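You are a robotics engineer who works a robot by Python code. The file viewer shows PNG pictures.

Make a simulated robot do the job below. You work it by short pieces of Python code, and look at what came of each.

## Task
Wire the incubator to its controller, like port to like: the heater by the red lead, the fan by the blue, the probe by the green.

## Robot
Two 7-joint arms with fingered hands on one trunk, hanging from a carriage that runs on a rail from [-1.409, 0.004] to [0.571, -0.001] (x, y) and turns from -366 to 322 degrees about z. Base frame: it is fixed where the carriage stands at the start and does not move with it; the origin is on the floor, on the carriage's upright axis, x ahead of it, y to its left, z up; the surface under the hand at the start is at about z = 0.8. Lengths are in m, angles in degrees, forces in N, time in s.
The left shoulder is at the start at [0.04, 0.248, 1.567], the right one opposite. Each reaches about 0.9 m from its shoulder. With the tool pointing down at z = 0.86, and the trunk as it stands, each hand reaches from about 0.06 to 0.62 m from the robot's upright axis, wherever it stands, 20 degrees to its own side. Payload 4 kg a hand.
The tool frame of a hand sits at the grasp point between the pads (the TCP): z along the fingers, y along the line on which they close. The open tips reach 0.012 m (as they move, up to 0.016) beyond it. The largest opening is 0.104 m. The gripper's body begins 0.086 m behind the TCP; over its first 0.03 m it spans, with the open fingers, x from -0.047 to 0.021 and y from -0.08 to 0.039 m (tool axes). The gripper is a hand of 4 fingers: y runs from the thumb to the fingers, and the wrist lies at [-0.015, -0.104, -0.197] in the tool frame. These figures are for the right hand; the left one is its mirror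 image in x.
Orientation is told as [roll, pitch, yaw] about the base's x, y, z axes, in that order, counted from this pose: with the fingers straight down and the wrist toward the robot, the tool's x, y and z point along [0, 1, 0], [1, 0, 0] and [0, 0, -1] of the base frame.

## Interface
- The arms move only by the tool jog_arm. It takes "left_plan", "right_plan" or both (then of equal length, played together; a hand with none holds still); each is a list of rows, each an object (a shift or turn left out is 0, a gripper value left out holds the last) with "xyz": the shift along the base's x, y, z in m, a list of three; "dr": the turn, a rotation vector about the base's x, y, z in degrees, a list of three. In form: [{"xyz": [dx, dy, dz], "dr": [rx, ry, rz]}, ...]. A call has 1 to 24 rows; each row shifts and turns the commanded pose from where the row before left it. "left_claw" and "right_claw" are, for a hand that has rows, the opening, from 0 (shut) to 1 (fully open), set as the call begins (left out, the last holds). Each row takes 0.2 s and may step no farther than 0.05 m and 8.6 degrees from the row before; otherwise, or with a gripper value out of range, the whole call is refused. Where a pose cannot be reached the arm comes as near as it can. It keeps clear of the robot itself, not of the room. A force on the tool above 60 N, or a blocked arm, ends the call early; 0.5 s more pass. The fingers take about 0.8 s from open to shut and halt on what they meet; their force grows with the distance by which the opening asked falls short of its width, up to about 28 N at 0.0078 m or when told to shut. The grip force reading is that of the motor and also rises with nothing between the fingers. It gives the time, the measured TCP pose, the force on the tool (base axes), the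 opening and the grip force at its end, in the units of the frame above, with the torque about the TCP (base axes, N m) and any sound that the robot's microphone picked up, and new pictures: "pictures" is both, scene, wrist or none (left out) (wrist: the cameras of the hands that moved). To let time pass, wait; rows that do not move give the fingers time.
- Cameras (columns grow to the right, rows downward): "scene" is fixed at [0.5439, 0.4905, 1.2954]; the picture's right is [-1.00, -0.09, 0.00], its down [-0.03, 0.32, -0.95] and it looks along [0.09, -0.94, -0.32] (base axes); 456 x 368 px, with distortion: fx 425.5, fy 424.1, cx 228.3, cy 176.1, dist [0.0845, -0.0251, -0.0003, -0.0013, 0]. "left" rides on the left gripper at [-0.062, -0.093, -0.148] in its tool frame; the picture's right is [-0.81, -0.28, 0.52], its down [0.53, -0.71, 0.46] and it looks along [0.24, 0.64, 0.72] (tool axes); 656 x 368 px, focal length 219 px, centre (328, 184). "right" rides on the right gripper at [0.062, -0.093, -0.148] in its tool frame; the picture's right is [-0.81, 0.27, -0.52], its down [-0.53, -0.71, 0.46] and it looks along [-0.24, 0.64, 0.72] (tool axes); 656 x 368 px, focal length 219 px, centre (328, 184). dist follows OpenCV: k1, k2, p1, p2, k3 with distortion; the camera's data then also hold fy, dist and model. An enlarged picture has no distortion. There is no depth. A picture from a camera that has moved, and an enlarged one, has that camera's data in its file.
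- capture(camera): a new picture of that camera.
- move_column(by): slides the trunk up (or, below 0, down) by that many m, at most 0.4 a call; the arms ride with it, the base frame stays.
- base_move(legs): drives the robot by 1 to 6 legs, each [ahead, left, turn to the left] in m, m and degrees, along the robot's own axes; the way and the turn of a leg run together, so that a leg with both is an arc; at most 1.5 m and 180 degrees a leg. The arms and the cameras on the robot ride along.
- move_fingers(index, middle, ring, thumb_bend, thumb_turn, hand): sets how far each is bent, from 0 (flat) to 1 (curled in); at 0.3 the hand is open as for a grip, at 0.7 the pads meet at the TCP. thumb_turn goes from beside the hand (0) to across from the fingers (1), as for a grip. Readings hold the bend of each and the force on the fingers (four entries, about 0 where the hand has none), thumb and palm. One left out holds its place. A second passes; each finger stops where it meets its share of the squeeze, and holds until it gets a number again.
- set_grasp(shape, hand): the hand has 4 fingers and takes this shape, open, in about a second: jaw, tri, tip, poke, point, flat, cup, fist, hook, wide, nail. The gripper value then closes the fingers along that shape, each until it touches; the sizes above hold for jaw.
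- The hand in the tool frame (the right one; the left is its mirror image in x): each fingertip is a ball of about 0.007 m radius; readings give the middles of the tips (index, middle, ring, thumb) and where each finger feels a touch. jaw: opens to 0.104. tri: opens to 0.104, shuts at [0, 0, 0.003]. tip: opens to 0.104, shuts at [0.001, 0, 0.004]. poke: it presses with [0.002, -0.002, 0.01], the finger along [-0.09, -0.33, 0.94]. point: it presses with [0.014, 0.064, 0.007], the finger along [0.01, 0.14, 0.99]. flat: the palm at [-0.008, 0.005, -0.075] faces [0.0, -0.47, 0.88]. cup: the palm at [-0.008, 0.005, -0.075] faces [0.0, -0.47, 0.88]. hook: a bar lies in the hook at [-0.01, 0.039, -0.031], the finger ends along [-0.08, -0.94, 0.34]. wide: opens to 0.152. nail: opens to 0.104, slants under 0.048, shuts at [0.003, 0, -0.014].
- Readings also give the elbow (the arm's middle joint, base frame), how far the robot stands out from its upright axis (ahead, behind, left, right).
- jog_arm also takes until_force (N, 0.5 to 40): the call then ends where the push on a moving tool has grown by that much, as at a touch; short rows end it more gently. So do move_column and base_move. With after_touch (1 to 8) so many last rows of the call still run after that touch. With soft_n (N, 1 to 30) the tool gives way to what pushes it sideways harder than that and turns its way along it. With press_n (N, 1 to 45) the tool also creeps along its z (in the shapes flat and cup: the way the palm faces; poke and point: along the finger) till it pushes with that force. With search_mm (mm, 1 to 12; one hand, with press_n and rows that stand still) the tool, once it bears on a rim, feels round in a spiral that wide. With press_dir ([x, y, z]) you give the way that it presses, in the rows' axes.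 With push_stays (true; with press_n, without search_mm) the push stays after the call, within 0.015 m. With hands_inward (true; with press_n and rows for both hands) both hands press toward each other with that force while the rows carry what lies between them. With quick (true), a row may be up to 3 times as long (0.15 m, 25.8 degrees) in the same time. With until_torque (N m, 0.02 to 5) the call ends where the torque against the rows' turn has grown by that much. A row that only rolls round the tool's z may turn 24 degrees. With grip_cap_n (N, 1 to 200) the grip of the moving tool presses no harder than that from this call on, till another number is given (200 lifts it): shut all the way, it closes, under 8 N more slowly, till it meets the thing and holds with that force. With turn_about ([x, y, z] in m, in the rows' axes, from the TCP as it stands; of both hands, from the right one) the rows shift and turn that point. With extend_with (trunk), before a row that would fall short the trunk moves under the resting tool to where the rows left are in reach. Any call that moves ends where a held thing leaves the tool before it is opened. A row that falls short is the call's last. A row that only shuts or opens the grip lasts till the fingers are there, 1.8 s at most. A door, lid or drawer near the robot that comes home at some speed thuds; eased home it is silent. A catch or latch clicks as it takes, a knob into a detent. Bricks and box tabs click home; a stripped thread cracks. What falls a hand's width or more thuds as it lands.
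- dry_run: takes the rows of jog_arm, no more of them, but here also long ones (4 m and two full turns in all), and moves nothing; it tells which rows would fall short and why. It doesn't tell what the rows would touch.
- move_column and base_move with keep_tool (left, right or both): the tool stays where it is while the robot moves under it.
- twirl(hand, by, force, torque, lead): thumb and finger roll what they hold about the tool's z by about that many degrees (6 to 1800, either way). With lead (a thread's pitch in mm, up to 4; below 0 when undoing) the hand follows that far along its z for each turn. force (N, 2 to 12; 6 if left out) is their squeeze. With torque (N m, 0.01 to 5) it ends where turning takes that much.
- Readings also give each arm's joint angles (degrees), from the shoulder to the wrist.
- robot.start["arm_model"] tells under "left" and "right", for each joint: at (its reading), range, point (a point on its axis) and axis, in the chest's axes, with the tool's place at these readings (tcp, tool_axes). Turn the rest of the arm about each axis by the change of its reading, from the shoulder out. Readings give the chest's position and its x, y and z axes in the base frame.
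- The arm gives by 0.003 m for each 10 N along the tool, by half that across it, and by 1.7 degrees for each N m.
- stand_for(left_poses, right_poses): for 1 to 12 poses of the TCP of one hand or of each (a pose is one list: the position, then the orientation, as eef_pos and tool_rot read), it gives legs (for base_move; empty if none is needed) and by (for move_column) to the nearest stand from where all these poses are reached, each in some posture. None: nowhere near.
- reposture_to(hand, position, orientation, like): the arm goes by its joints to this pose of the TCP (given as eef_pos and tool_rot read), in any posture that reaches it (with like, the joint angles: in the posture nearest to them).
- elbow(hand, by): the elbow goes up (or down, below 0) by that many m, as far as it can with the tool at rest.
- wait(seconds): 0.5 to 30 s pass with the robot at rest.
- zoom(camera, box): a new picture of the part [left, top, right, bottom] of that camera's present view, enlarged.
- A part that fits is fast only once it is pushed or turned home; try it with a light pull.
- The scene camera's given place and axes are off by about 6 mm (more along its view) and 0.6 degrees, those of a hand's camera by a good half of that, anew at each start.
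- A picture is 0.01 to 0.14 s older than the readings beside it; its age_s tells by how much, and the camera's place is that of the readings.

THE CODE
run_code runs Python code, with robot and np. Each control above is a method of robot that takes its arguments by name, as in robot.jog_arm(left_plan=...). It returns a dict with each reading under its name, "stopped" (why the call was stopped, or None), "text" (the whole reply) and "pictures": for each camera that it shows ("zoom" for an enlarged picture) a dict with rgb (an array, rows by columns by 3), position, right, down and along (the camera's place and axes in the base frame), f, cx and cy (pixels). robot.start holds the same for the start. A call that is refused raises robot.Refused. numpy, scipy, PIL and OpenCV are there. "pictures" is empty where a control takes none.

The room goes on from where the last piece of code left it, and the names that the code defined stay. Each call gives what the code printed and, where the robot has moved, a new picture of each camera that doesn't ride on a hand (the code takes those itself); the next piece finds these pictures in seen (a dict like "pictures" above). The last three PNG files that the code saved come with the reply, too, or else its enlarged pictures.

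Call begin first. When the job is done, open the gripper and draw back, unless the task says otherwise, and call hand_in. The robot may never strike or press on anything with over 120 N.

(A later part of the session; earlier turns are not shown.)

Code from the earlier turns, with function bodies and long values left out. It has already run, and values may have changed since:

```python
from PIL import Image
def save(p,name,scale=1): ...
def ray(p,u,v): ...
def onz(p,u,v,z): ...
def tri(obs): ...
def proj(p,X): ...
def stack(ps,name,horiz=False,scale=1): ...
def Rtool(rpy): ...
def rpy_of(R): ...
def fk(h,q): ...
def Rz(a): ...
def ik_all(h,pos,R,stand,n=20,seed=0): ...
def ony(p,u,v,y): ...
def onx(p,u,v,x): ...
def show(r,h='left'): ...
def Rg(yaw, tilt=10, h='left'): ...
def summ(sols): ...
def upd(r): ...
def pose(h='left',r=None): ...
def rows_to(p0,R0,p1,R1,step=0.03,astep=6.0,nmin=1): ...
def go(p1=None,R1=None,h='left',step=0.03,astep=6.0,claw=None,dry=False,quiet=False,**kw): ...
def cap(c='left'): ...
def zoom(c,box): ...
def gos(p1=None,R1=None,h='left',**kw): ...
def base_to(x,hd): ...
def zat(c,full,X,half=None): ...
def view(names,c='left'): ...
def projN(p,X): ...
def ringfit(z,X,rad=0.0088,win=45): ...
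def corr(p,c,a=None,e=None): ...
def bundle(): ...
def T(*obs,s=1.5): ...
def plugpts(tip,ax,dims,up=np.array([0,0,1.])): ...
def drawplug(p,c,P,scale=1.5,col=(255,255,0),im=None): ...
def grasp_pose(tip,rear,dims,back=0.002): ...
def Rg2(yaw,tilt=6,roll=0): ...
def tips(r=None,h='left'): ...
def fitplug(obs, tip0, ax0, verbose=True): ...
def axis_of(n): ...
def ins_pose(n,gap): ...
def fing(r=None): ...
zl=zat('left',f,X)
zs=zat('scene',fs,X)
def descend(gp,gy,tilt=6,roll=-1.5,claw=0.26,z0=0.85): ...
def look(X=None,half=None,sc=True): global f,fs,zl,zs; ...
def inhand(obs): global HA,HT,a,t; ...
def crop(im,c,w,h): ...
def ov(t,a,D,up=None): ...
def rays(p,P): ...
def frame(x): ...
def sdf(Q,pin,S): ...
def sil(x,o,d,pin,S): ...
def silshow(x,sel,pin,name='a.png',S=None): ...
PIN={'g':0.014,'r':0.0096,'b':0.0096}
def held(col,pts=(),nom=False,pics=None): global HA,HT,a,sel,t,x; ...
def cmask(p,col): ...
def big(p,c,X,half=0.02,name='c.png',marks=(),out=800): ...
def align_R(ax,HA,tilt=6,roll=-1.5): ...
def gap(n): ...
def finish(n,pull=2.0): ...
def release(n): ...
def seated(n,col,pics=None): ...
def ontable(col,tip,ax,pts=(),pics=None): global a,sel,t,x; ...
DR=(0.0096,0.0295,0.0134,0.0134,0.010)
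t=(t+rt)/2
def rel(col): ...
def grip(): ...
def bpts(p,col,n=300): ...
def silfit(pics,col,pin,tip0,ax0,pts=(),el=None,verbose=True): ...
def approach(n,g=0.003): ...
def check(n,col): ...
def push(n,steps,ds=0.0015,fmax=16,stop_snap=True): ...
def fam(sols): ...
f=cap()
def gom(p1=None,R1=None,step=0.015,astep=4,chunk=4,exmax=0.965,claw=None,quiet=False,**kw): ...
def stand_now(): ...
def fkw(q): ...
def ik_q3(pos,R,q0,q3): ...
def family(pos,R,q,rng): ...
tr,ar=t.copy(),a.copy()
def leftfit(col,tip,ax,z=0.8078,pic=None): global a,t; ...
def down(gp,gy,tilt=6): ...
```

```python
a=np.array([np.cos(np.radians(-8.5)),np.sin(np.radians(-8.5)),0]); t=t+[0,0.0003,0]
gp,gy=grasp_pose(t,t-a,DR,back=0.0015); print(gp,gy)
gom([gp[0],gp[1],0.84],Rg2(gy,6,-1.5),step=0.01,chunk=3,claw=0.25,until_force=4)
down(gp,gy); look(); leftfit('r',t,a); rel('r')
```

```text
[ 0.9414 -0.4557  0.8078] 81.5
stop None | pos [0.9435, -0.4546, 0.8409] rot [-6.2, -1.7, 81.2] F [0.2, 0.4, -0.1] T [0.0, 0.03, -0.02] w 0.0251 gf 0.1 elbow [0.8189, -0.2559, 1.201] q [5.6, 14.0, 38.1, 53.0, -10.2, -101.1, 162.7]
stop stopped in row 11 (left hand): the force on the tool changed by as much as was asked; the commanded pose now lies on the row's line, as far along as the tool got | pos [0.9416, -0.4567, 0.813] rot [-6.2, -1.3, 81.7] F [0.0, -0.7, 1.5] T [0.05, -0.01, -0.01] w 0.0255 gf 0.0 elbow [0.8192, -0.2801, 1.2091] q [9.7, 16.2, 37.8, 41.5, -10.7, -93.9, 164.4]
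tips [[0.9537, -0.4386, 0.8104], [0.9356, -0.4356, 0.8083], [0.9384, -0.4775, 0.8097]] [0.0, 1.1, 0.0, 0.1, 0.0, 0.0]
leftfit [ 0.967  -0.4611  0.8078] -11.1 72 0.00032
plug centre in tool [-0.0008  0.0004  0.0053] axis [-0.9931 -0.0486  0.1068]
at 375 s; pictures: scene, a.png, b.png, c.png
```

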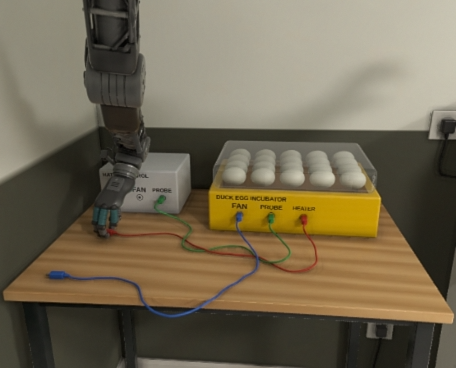

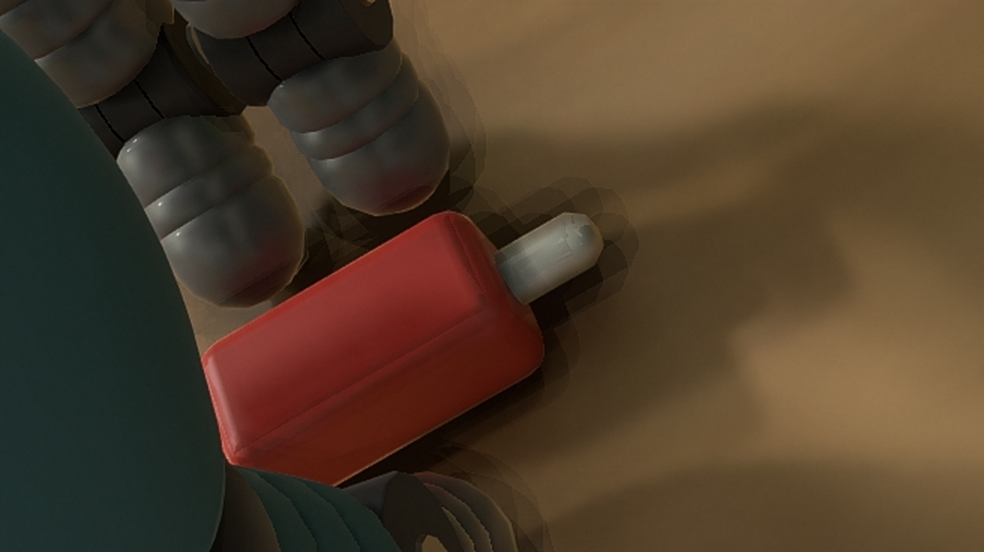

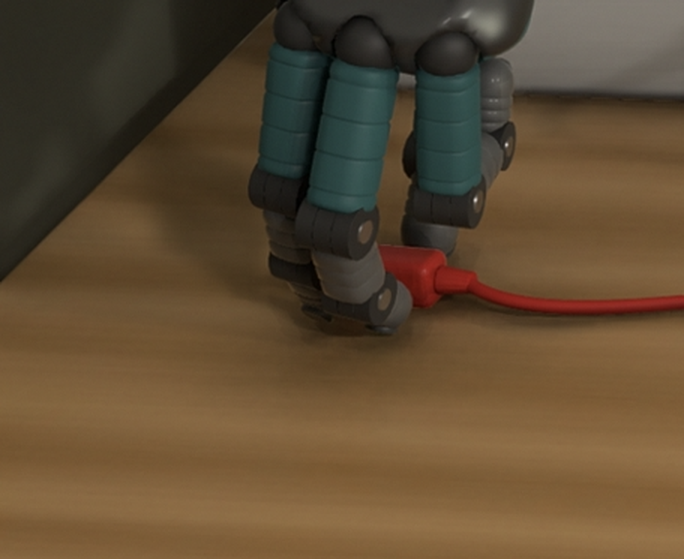

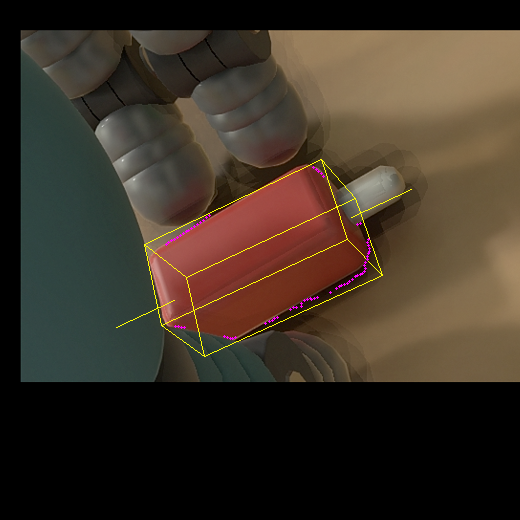

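```python
R0=pose()[1]; d=-a*0.0015+R0[:,1]*[1,1,0]*0.0012
upd(robot.jog_arm(left_plan=[{'xyz':(d+[0,0,0.0002]).tolist()},{}]))
grip()
o=upd(robot.jog_arm(left_plan=[{'xyz':[-0.001,0.0,0.007]}]*7)); fing()
HA=np.array([-0.9945,0,0.1045]); HT=np.array([0,-0.001,0.0047])+HA*(PIN['r']+0.0162)
gom([0.945,-0.48,0.862],Rg2(40,6,-1.5),step=0.01,chunk=4)
pi,Ri=ins_pose('cH',0.03); print(pi,rpy_of(Ri))
gom([0.955,-0.51,0.858],Ri,step=0.01,chunk=4)
gom(pi,Ri,step=0.008,chunk=4,until_force=3); fing()
look(); save(f,'c.png',1.5); print(gap('cH'))
```

```text
w 0.0119 gf 19.6 tips [[-0.0077, 0.0128, 0.0038], [0.0076, 0.0121, 0.003], [-0.0015, -0.011, 0.0017]] ff [8.7, 8.2, 16.9] touch [[-0.0083, 0.0083, 0.0035], [0.0085, 0.0084, 0.0029], None, [-0.0014, -0.0068, 0.0015]] bend [0.67, 0.67, 1.0, 0.65, 1.0]
  w 0.0119 gf 19.5 tips [[-0.0077, 0.0128, 0.0038], [0.0076, 0.0121, 0.003], [-0.0015, -0.011, 0.0017]] ff [8.8, 7.9, 17.0] touch [[-0.0085, 0.0081, 0.0035], [0.0079, 0.0085, 0.0026], None, [-0.001, -0.0064, 0.0024]] bend [0.67, 0.67, 1.0, 0.65, 1.0]
stop None | pos [0.9434, -0.482, 0.8622] rot [-5.7, -1.5, 39.8] F [0.7, 0.3, 0.9] T [0.01, 0.01, 0.01] w 0.0118 gf 20.0 elbow [0.848, -0.2008, 1.1966] q [-6.6, 14.7, 22.2, 70.8, -13.6, -95.3, 138.9]
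[ 0.9613 -0.5345  0.856 ] [-5.9985 -1.5    -1.0629]
stop None | pos [0.9564, -0.5077, 0.8568] rot [-5.8, -1.6, -0.7] F [0.6, 0.7, -0.5] T [0.01, 0.0, 0.01] w 0.0117 gf 19.2 elbow [0.901, -0.1669, 1.2149] q [-18.7, 21.1, 12.9, 79.0, -14.4, -74.8, 118.2]
stop None | pos [0.9622, -0.5353, 0.8571] rot [-6.2, -1.7, -1.1] F [0.2, -0.5, -0.7] T [0.01, -0.02, 0.01] w 0.0114 gf 18.8 elbow [0.9023, -0.1871, 1.2151] q [-14.8, 23.3, 11.9, 74.3, -13.3, -73.3, 117.6]
  w 0.0114 gf 18.8 tips [[-0.0079, 0.0123, 0.0042], [0.009, 0.0113, 0.0032], [-0.0001, -0.0118, 0.0021]] ff [7.7, 7.6, 15.4] touch [[-0.0071, 0.0066, 0.0031], [0.0096, 0.0073, 0.0026], None, [0.0002, -0.0067, 0.0024]] bend [0.67, 0.67, 1.0, 0.65, 1.0]
(0.0292, array([-0.0015, -0.0292, -0.0012]))
at 390 s; pictures: scene, a.png, b.png, c.png
```

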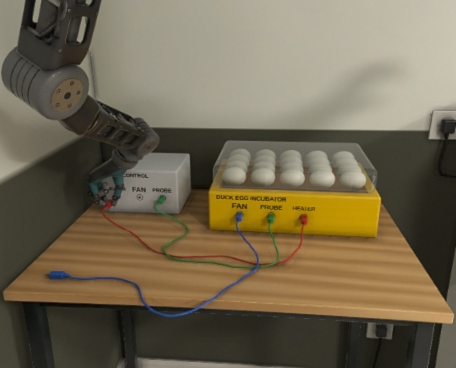

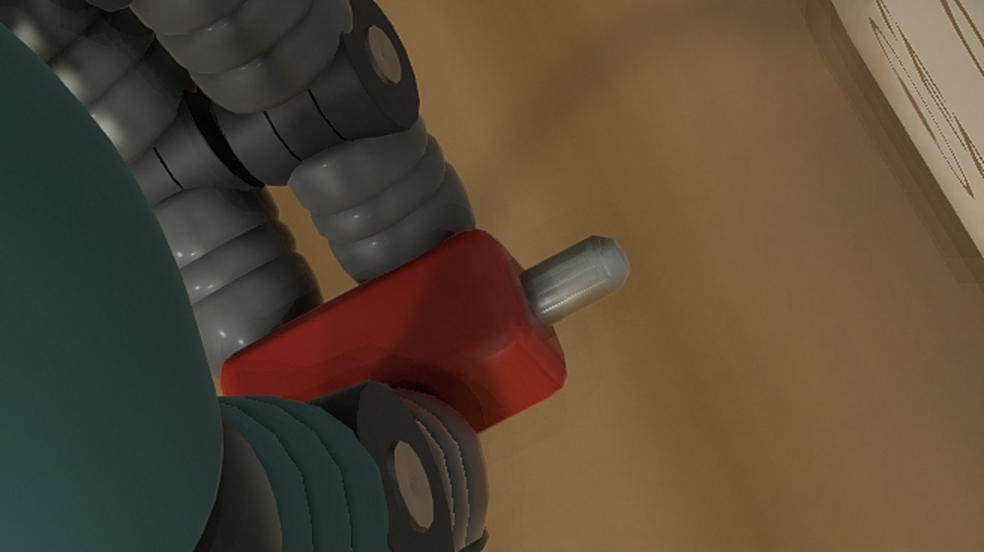

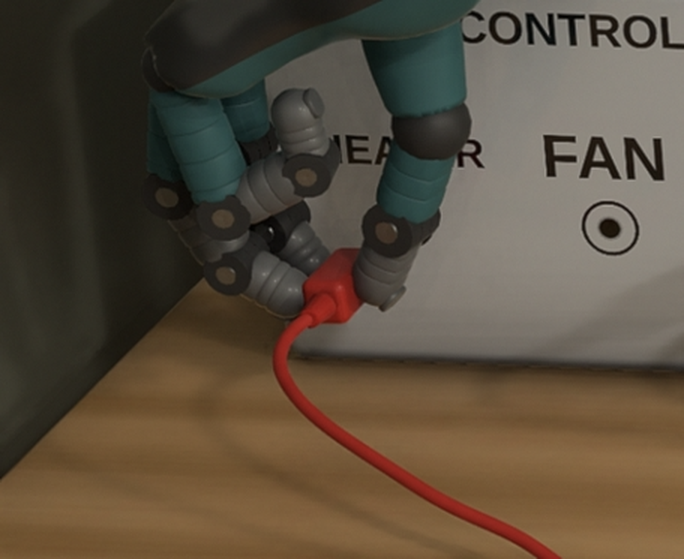

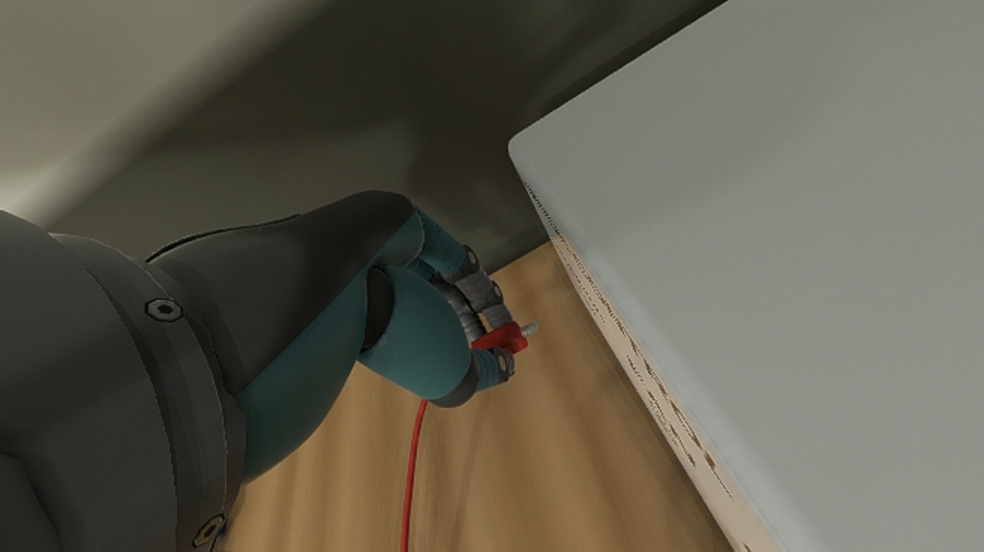

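```python
held('r',[(zl,'left',624,260,'tip'),(zs,'scene',307,319,'tail')]); print(gap('cH')); Image.open('c.png').save('d.png')
approach('cH',0.004); check('cH','r'); Image.open('d.png').save('b.png')
```

```text
tip [ 0.9595 -0.5616  0.8524] az/el/roll [-93.    0.8  -4. ] n [158, 72] rms mm [0.18, 0.23]
in tool [-0.0257 -0.0024  0.0075] [-0.9951 -0.0327  0.0929]
(0.0291, array([-0.0001, -0.0291, -0.0011]))
to [ 0.9613 -0.5604  0.8564] [-5.3909 -1.713   0.8091]
stop None | pos [0.9593, -0.5607, 0.8551] rot [-5.3, -1.4, 0.4] F [0.0, -0.2, -0.4] T [-0.02, -0.02, 0.04] w 0.0114 gf 19.2 elbow [0.8917, -0.2163, 1.212] q [-8.7, 24.1, 11.5, 68.2, -13.0, -74.1, 116.2]
(0.0039, array([ 0.0016, -0.0039,  0.0018]))
at 393 s; pictures: scene, c.png, a.png, b.png
```

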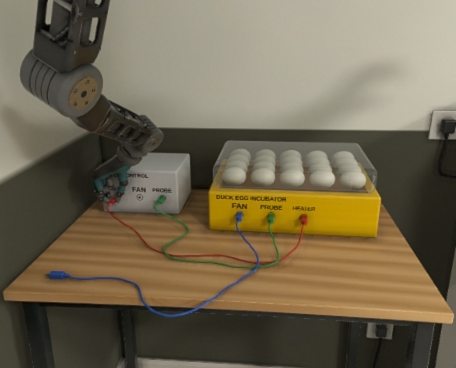

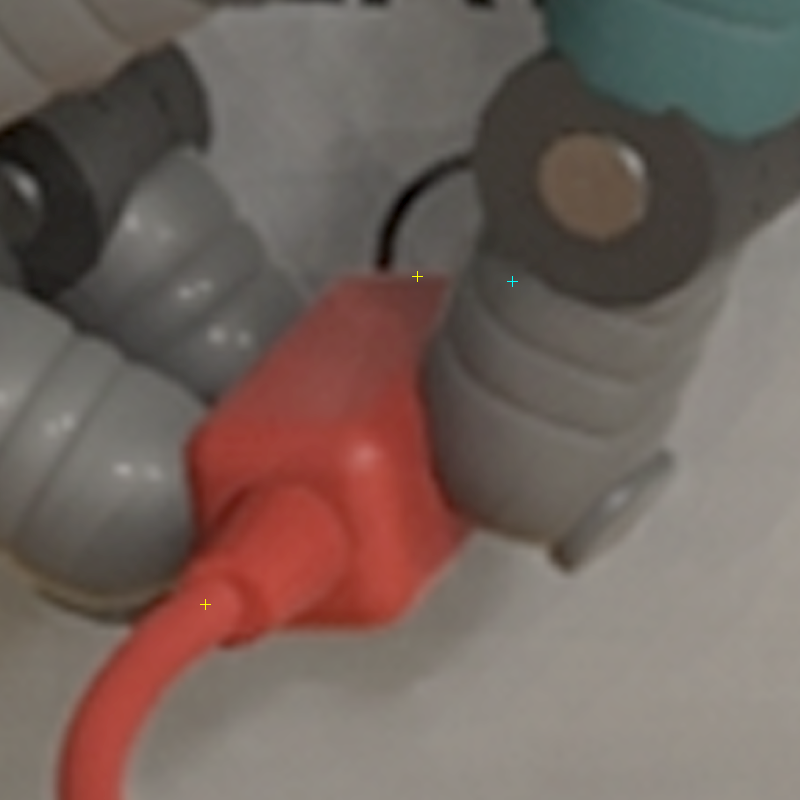

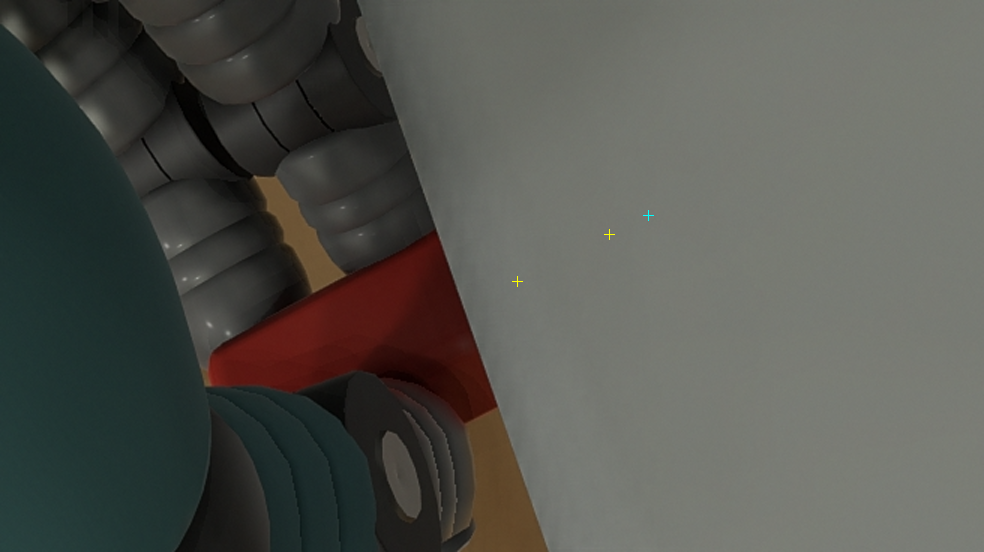

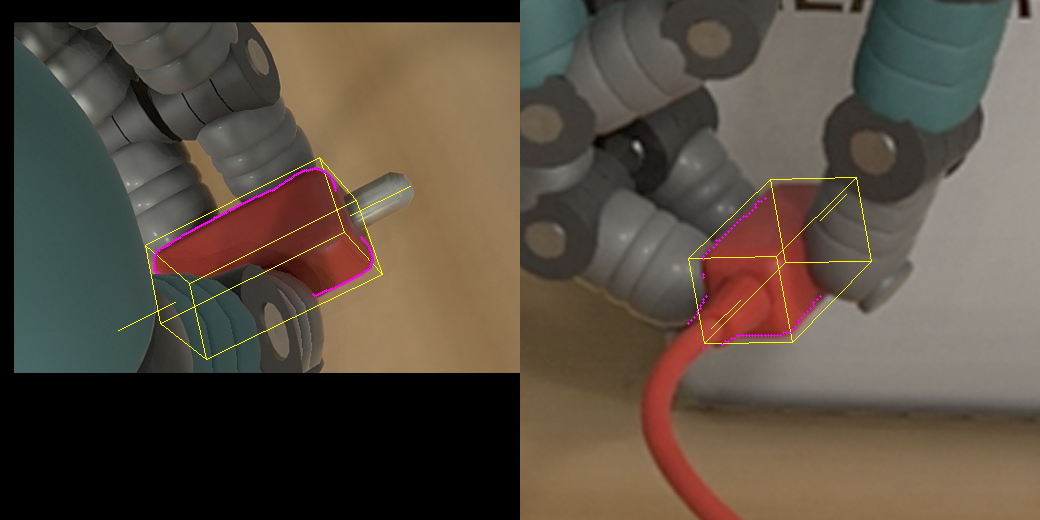

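```python
upd(robot.jog_arm(left_plan=[{'xyz':[0.0006,0,0.0005]},{},{}])); print(gap('cH'))
ok=push('cH',18,fmax=15); fing(); check('cH','r')
```

```text
(0.0058, array([ 0.0014, -0.0058,  0.0003]))
0 depth -0.0025 off [0.0015 0.0007] F [-0.03  0.01  0.1 ] tipx [-0.0079, 0.009, -0.0002] w 0.0114 [] 
1 depth -0.0021 off [0.0023 0.0016] F [ 0.07  0.   -0.16] tipx [-0.0079, 0.009, -0.0002] w 0.0114 [] 
2 depth 0.0 off [ 0.0015 -0.0001] F [ 0.05  0.48 -0.06] tipx [-0.0079, 0.009, -0.0002] w 0.0114 [] 
3 depth 0.001 off [0.0003 0.0017] F [-0.43  1.34  0.15] tipx [-0.0079, 0.009, -0.0002] w 0.0114 [] 
4 depth 0.001 off [0.0004 0.0009] F [-0.58  1.84  0.1 ] tipx [-0.0079, 0.009, -0.0002] w 0.0114 [] 
5 depth 0.0022 off [0.0017 0.0018] F [0.07 2.7  0.01] tipx [-0.0079, 0.009, -0.0002] w 0.0114 [] 
6 depth 0.0043 off [0.0008 0.0004] F [-0.24  4.71  0.81] tipx [-0.0079, 0.009, -0.0002] w 0.011 [] 
7 depth 0.0032 off [0.001  0.0006] F [0.18 5.18 0.94] tipx [-0.0084, 0.009, 0.0] w 0.0113 [] 
8 depth 0.0034 off [0.0013 0.0003] F [0.25 5.41 0.71] tipx [-0.0082, 0.009, 0.0] w 0.0113 [] 
9 depth 0.0051 off [0.0013 0.0017] F [0.06 7.69 1.37] tipx [-0.0096, 0.009, 0.0] w 0.0113 [] 
10 depth 0.0054 off [0.0012 0.0019] F [-0.12  8.17  1.68] tipx [-0.0096, 0.009, 0.0] w 0.0113 [] 
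11 depth 0.0056 off [-0.0003  0.0017] F [-0.38  9.74  2.3 ] tipx [-0.0096, 0.009, 0.0] w 0.0114 [] 
12 depth 0.0058 off [-0.0008  0.002 ] F [-0.21 10.24  1.79] tipx [-0.0092, 0.009, 0.0] w 0.0117 [] 
13 depth 0.0094 off [0.0014 0.0008] F [-0.44  9.58  2.9 ] tipx [-0.0092, 0.009, -0.0013] w 0.0121 ['heard: snap'] 
  w 0.0121 gf 20.2 tips [[-0.0092, 0.0107, 0.002], [0.009, 0.0113, 0.0032], [-0.0013, -0.0117, 0.0017]] ff [9.5, 7.3, 17.9] touch [[-0.0076, 0.0073, 0.0027], [0.0091, 0.0065, 0.0031], None, [-0.0009, -0.0077, 0.0024]] bend [0.67, 0.67, 1.0, 0.65, 1.0]
at 410 s; pictures: scene, b.png, c.png, a.png
```

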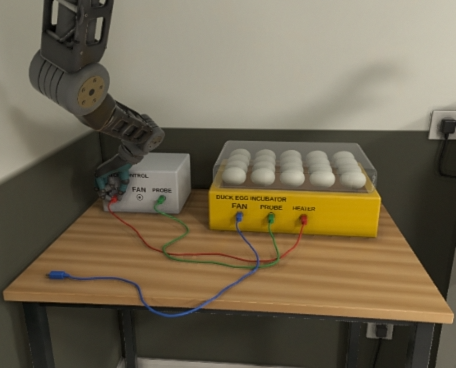

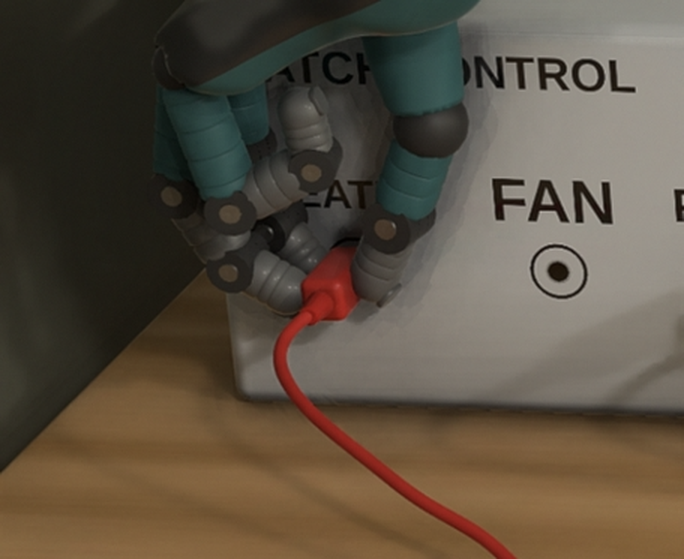

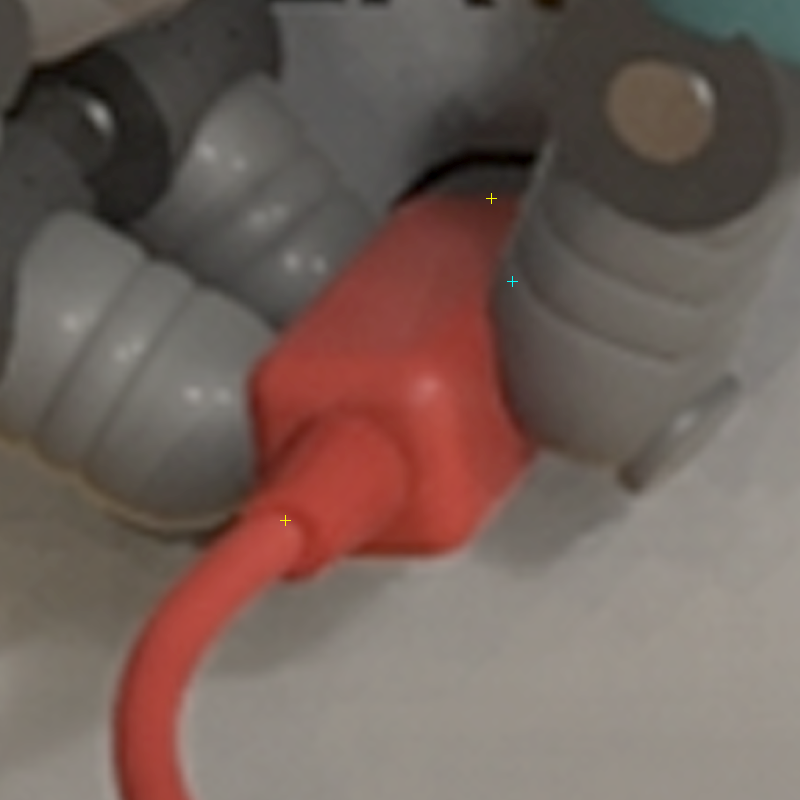

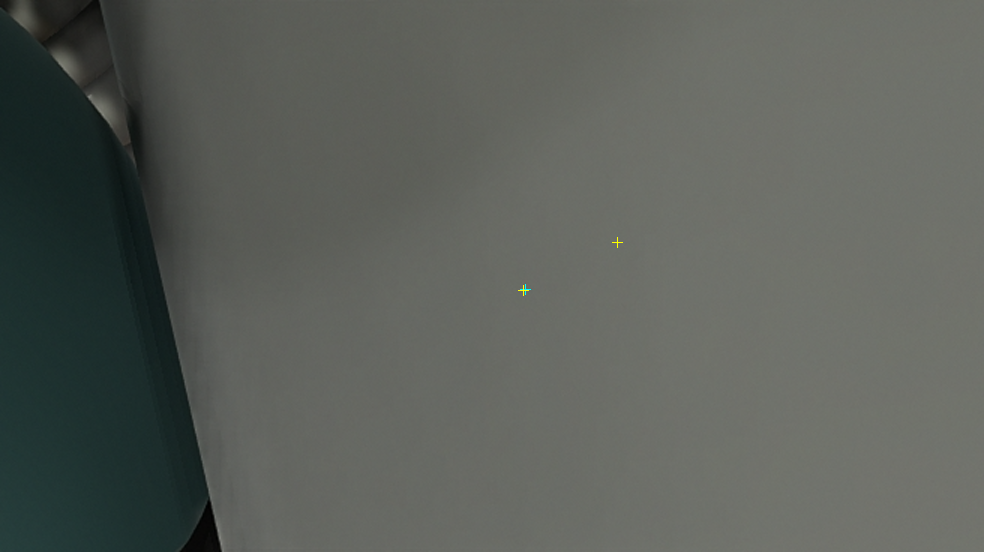

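```python
upd(robot.jog_arm(left_plan=[{'xyz':[0,0,0.0005]},{}]))
push('cH',1,stop_snap=False); finish('cH',1.0); release('cH')
gom([0.94,-0.44,0.91],Rg2(40,6,-1.5),chunk=3)
gom([0.93,-0.34,0.885],Rg2(65,6,-1.5),chunk=3)
bl=np.array([0.9975,-0.258,0.808])
look(bl-[0.02,0,0]); save(f,'c.png',1.5)
```

```text
0 depth 0.0099 off [0.0004 0.0012] F [-0.09  9.93  0.8 ] tipx [-0.0092, 0.009, -0.0013] w 0.0119 [] 
 back 0 depth 0.0099 F [ 0.05 10.33  0.63] []
 back 1 depth 0.0098 F [-0.68  8.9   0.29] []
 back 2 depth 0.0098 F [-0.91  6.97 -0.16] []
 back 3 depth 0.0097 F [-0.63  5.62  0.19] []
 back 4 depth 0.0097 F [-0.37  4.2   0.45] []
 back 5 depth 0.0096 F [-0.27  2.27 -1.04] []
 back 6 depth 0.0097 F [-0.05  1.3  -0.52] []
 back 7 depth 0.0095 F [-0.9  -0.13 -1.45] []
 back 8 depth 0.0077 F [-1.24 -1.75 -2.36] []
F [-0.49, -1.6, -2.44] (-0.0079, array([ 0.001 ,  0.0079, -0.0005]))
  w 0.027 gf 0.0 tips [[-0.0088, 0.021, 0.0039], [0.0095, 0.0211, 0.0045], [0.0, -0.0221, 0.0028]] ff [0.1, 0.1, 0.0] touch None bend [0.59, 0.59, 0.95, 0.6, 1.0]
stop None | pos [0.9608, -0.4976, 0.9159] rot [-5.4, -1.4, 0.8] F [0.2, -0.7, -0.1] T [-0.02, -0.02, 0.01] w 0.027 gf 0.1 elbow [0.9265, -0.144, 1.2292] q [-25.2, 22.5, 16.6, 93.1, -10.4, -84.1, 115.7]
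stop None | pos [0.9417, -0.4387, 0.9103] rot [-6.0, -1.7, 39.9] F [-0.5, 0.3, 0.2] T [-0.01, -0.03, -0.01] w 0.027 gf 0.1 elbow [0.859, -0.1436, 1.1974] q [-16.6, 10.6, 24.8, 89.6, -14.1, -103.3, 136.7]
stop None | pos [0.9272, -0.3414, 0.8838] rot [-6.1, -1.3, 64.8] F [0.1, -0.5, 0.6] T [0.01, 0.0, 0.0] w 0.027 gf 0.1 elbow [0.8175, -0.0941, 1.1969] q [-19.8, -0.8, 33.6, 92.2, -12.9, -106.4, 151.9]
at 434 s; pictures: scene, a.png, b.png, c.png
```

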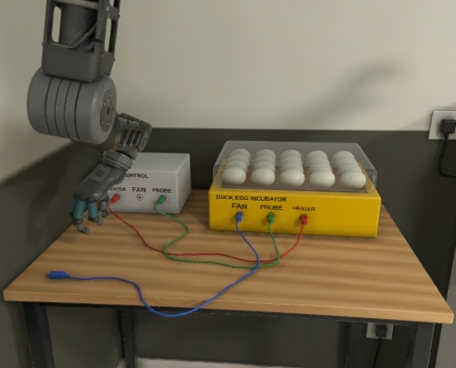

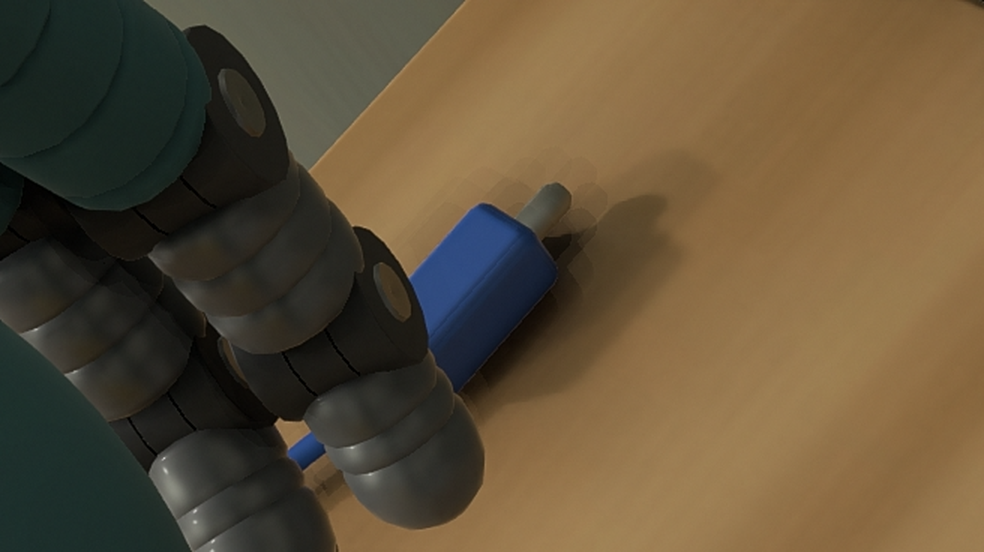

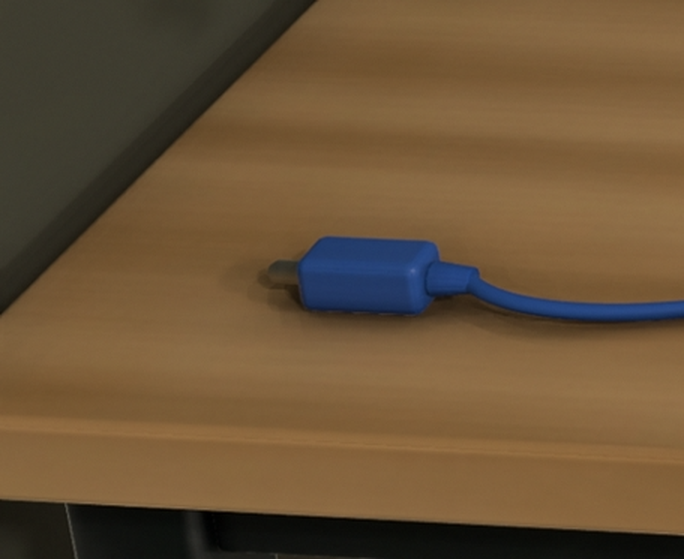

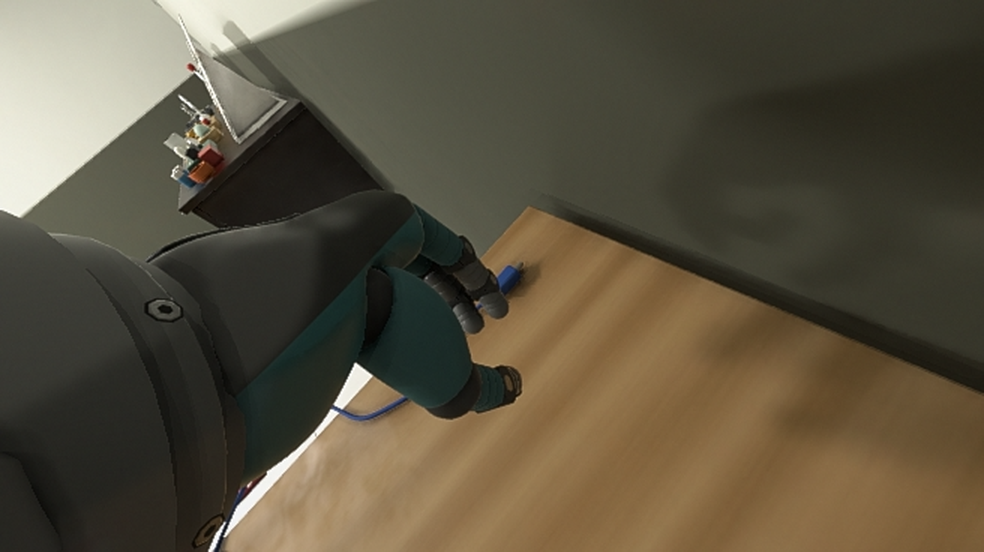

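```python
t0,e=T((zl,'left',559,190),(zs,'scene',269,273)); r0=onz(corr(zs,'scene'),475/1.5,280/1.5,0.808); print(t0,e,r0)
ontable('b',t0,t0-r0,[(zl,'left',559,190,'tip'),(zs,'scene',269,273,'tip'),(zs,'scene',475,280,'tail')])
gp,gy=grasp_pose(t,t-a,DR,back=0.0015); print(gp,gy)
gom([gp[0]-0.015,gp[1]-0.01,0.86],Rg2(gy-8,6,-1.5),chunk=3,step=0.012,astep=3)
gom([gp[0],gp[1],0.838],Rg2(gy,6,-1.5),chunk=3,step=0.008,astep=3,claw=0.25)
look(t-a*0.02); leftfit('b',t,a)
```

```text
[ 0.998  -0.2549  0.8074] [0.0002, 0.0002] [ 0.9484 -0.2549  0.808 ]
tip [ 0.9983 -0.2552  0.8076] az/el/roll [ 0.8  0.1 -2.4] n [198, 267] rms mm [0.12, 0.17]
[ 0.9725 -0.2555  0.8076] 90.76628233310828
stop None | pos [0.9594, -0.2671, 0.859] rot [-5.8, -1.5, 83.0] F [0.8, -0.3, -0.3] T [0.01, -0.01, -0.01] w 0.027 gf 0.1 elbow [0.8324, -0.0625, 1.2039] q [-25.8, -1.7, 39.9, 89.4, -1.3, -103.7, 163.1]
stop None | pos [0.9727, -0.2522, 0.8388] rot [-5.8, -1.4, 90.9] F [0.2, -0.2, -0.6] T [0.05, -0.04, 0.02] w 0.0254 gf 0.1 elbow [0.8347, -0.0733, 1.2017] q [-24.0, -0.8, 43.7, 82.9, 1.7, -101.2, 166.2]
leftfit [ 0.9989 -0.2554  0.8078] -0.6 88 0.00026
at 438 s; pictures: scene, a.png, b.png, c.png
```

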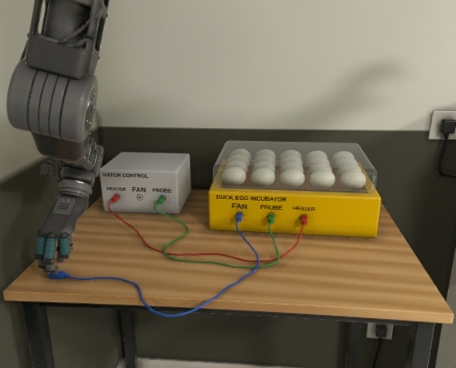

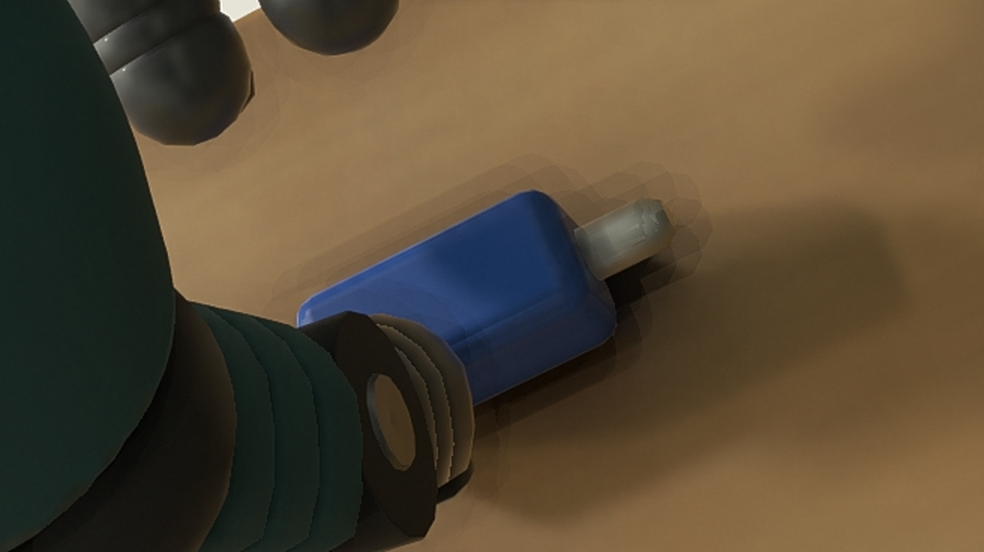

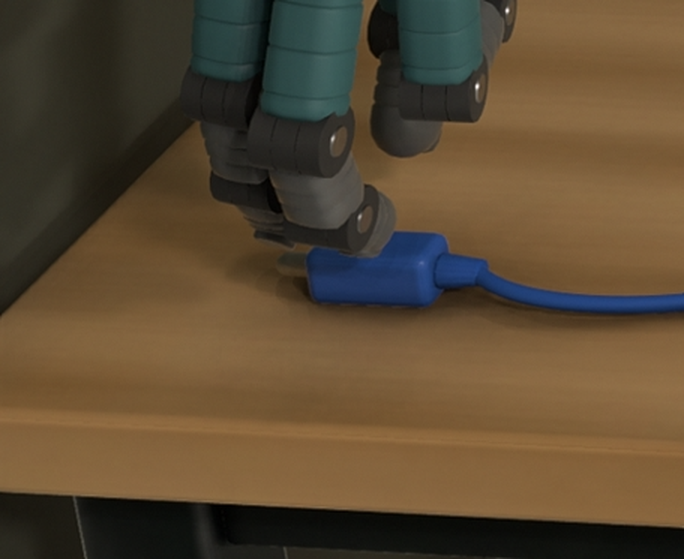

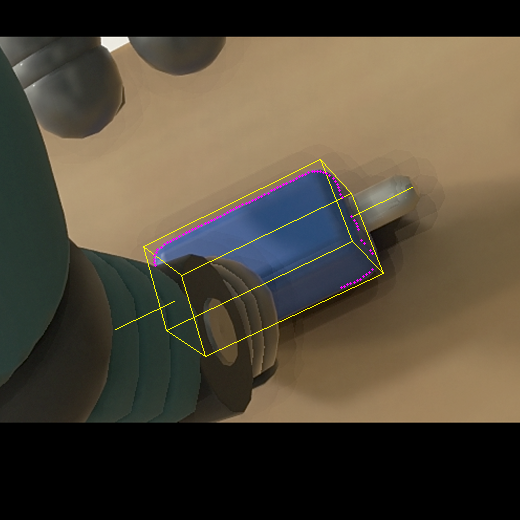

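```python
gp,gy=grasp_pose(t,t-a,DR,back=0.0018); gy=89.5; print(gp,gy)
down(gp,gy); look(); leftfit('b',t,a); q=rel('b')
```

```text
[ 0.9727 -0.2552  0.8078] 89.5
stop stopped in row 10 (left hand): the force on the tool changed by as much as was asked; the commanded pose now lies on the row's line, as far along as the tool got | pos [0.9714, -0.2559, 0.8128] rot [-6.2, -1.4, 89.4] F [-0.1, 0.1, -0.3] T [-0.01, -0.03, 0.01] w 0.0253 gf 0.1 elbow [0.8314, -0.0882, 1.2] q [-21.7, 0.5, 42.7, 76.3, 0.4, -96.8, 166.2]
tips [[0.9811, -0.2361, 0.8103], [0.963, -0.2354, 0.8087], [0.9715, -0.2763, 0.8088]] [0.0, 0.1, 0.1, 0.0, 0.6, 0.0]
leftfit [ 0.9974 -0.2531  0.8078] 0.3 87 0.00018
plug centre in tool [-0.001   0.0025  0.0052] axis [-0.994   0.0161  0.1084]
at 442 s; pictures: scene, a.png, b.png, c.png
```

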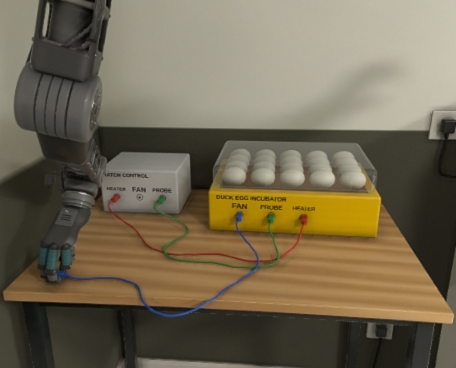

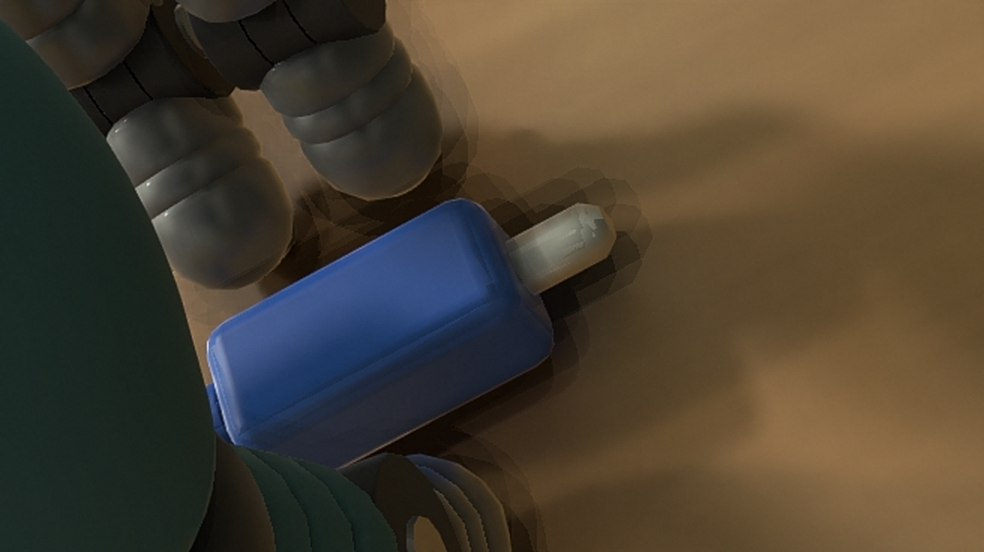

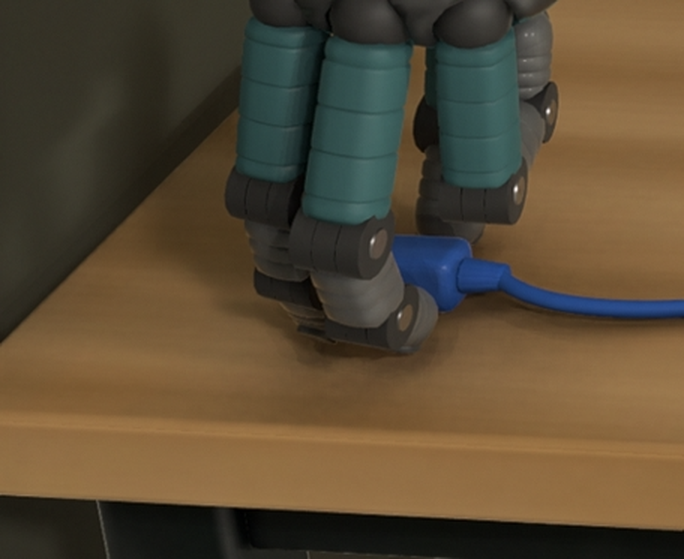

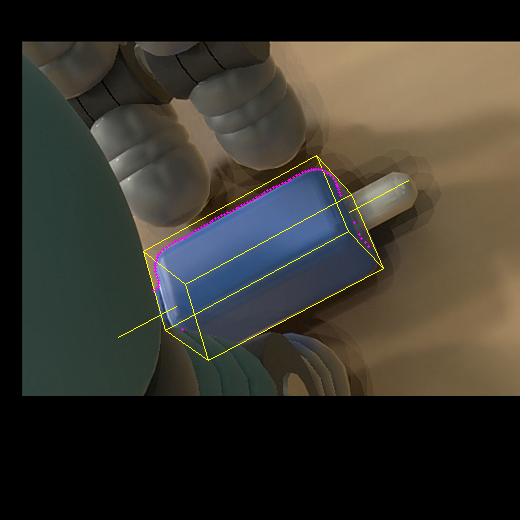

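```python
upd(robot.jog_arm(left_plan=[{'xyz':[-0.0007,0.0018,0.0001]},{}]))
grip()
o=upd(robot.jog_arm(left_plan=[{'xyz':[-0.002,-0.003,0.007]}]*7)); fing()
HA=np.array([-0.9945,0,0.1045]); HT=np.array([0,-0.001,0.0047])+HA*(PIN['b']+0.0162)
gom([0.93,-0.36,0.885],Rg2(45,6,-1.5),step=0.01,chunk=4)
pi,Ri=ins_pose('cF',0.03); print(pi,rpy_of(Ri))
gom([0.897,-0.47,0.885],Ri,step=0.01,chunk=4); fing()
gom(pi,Ri,step=0.008,chunk=4,until_force=3); fing()
look(); save(f,'c.png',1.5); print(gap('cF'))
```

```text
w 0.0121 gf 20.2 tips [[-0.0091, 0.0126, 0.0033], [0.0104, 0.0129, 0.003], [-0.0003, -0.0114, 0.0016]] ff [8.4, 7.9, 16.5] touch [[-0.0081, 0.008, 0.0032], [0.0096, 0.0084, 0.0034], None, [-0.0001, -0.0058, 0.0021]] bend [0.67, 0.67, 1.0, 0.66, 1.0]
  w 0.0121 gf 20.3 tips [[-0.0091, 0.0126, 0.0033], [0.0104, 0.0129, 0.003], [0.0015, -0.011, 0.0018]] ff [8.5, 8.2, 16.5] touch [[-0.0082, 0.0076, 0.0039], [0.0094, 0.0072, 0.0029], None, [0.0005, -0.0054, 0.0019]] bend [0.67, 0.66, 1.0, 0.66, 1.0]
stop None | pos [0.9284, -0.3605, 0.8838] rot [-6.1, -1.7, 45.1] F [0.8, -0.7, 0.1] T [0.0, -0.01, 0.0] w 0.0122 gf 21.2 elbow [0.8703, -0.0889, 1.21] q [-26.5, 8.3, 20.6, 94.5, -9.2, -102.0, 148.0]
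[ 0.8962 -0.5333  0.8559] [-5.9985 -1.5    -1.0629]
stop None | pos [0.897, -0.4706, 0.8858] rot [-5.9, -1.7, -1.1] F [-0.8, 0.0, 0.7] T [-0.03, -0.02, -0.04] w 0.0124 gf 21.6 elbow [0.9224, -0.1357, 1.2277] q [-25.1, 22.3, 5.3, 93.4, -13.1, -85.2, 125.5]
  w 0.0124 gf 21.6 tips [[-0.0086, 0.0119, 0.0029], [0.0087, 0.0126, 0.0027], [0.0004, -0.0107, 0.0014]] ff [8.9, 9.2, 18.1] touch [[-0.0083, 0.0072, 0.0035], [0.0106, 0.008, 0.0016], None, [0.0002, -0.0069, 0.0022]] bend [0.67, 0.67, 1.0, 0.66, 1.0]
stop None | pos [0.8971, -0.5313, 0.8561] rot [-5.9, -1.5, -1.1] F [0.3, -0.1, 0.9] T [0.0, 0.02, 0.01] w 0.012 gf 21.1 elbow [0.8892, -0.1996, 1.2119] q [-12.0, 23.5, 2.8, 76.5, -12.7, -80.0, 124.1]
  w 0.012 gf 21.1 tips [[-0.0087, 0.0118, 0.0035], [0.0087, 0.0126, 0.0027], [0.0004, -0.0107, 0.0014]] ff [9.3, 9.3, 18.7] touch [[-0.009, 0.0075, 0.0028], [0.0102, 0.0081, 0.0026], None, [0.0002, -0.0075, 0.0022]] bend [0.67, 0.67, 1.0, 0.66, 1.0]
(0.032, array([-0.0015, -0.032 , -0.0001]))
at 460 s; pictures: scene, a.png, b.png, c.png
```

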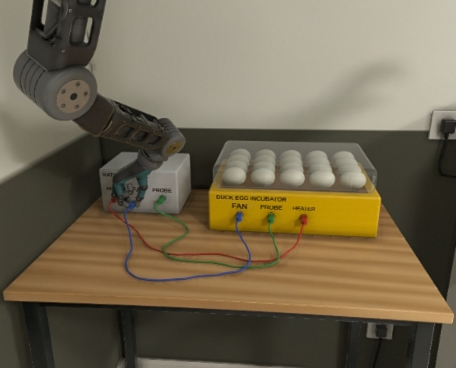

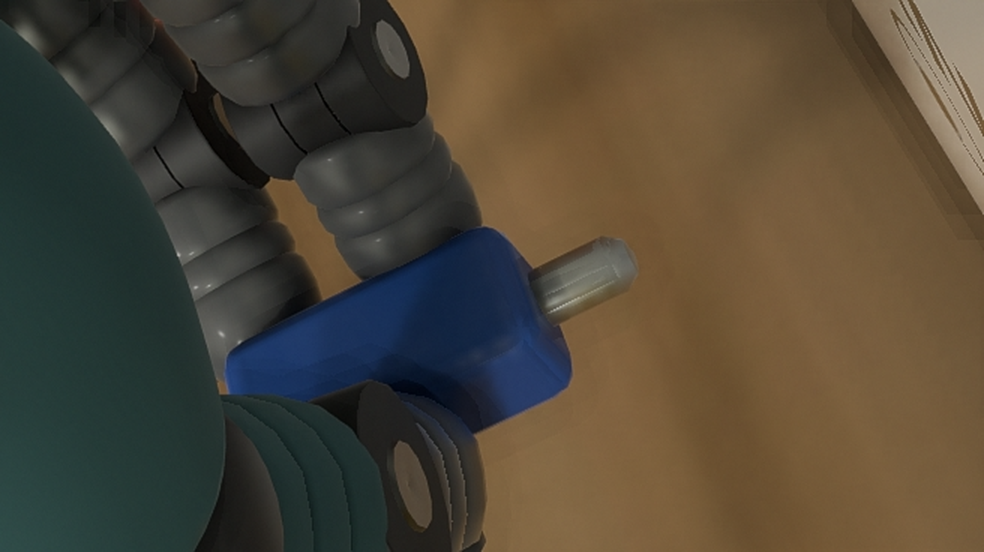

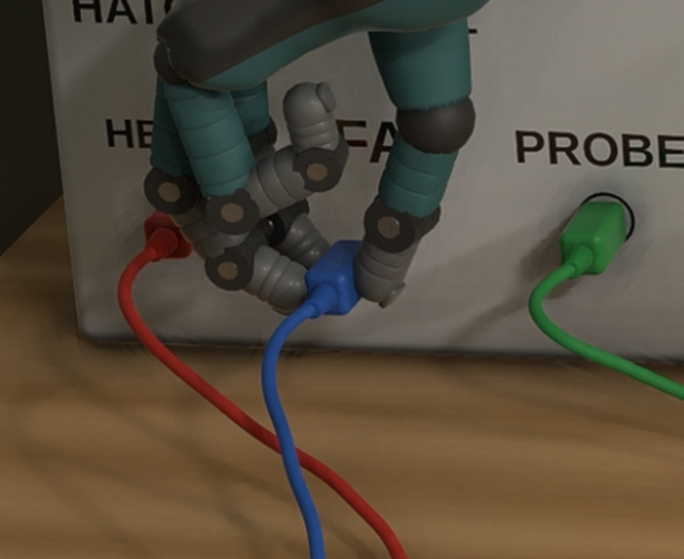

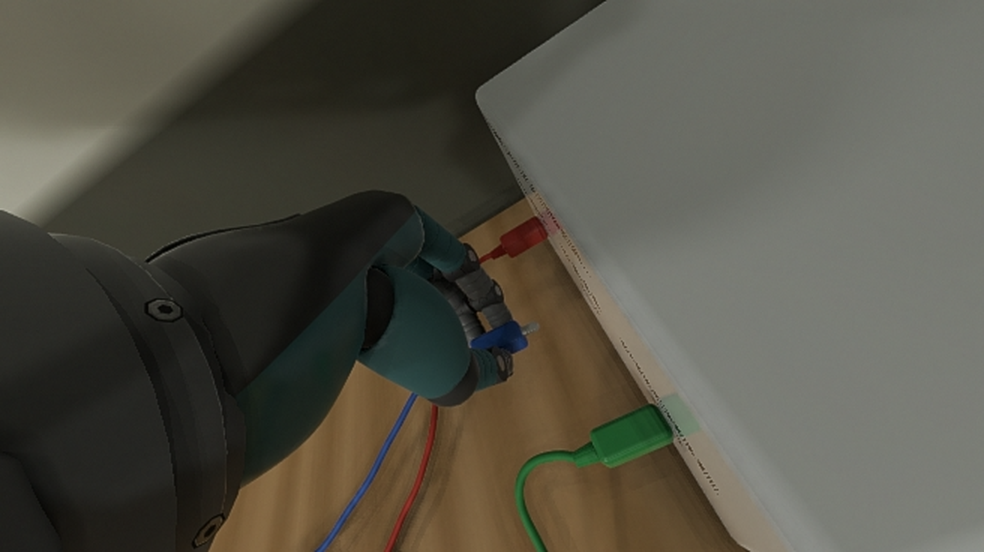

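```python
held('b',[(zl,'left',632,261,'tip'),(zs,'scene',313,309,'tail')]); print(gap('cF')); Image.open('c.png').save('d.png')
approach('cF',0.004); check('cF','b'); Image.open('d.png').save('b.png')
```

```text
tip [ 0.8932 -0.5585  0.8524] az/el/roll [-94.3  -0.8  -4.5] n [185, 72] rms mm [0.23, 0.3]
in tool [-0.0268 -0.0035  0.0064] [-0.9919 -0.0554  0.1146]
(0.031, array([ 0.0011, -0.031 , -0.0011]))
to [ 0.8967 -0.5581  0.8546] [-6.6737 -1.4788  2.1155]
stop None | pos [0.8972, -0.5583, 0.8549] rot [-7.0, -1.1, 1.9] F [0.0, 0.0, -0.5] T [-0.02, -0.01, 0.03] w 0.0118 gf 19.8 elbow [0.8776, -0.2232, 1.21] q [-6.6, 23.3, 3.3, 70.5, -12.8, -79.2, 124.8]
(0.0037, array([-0.0002, -0.0037, -0.0005]))
at 462 s; pictures: scene, c.png, a.png, b.png
```

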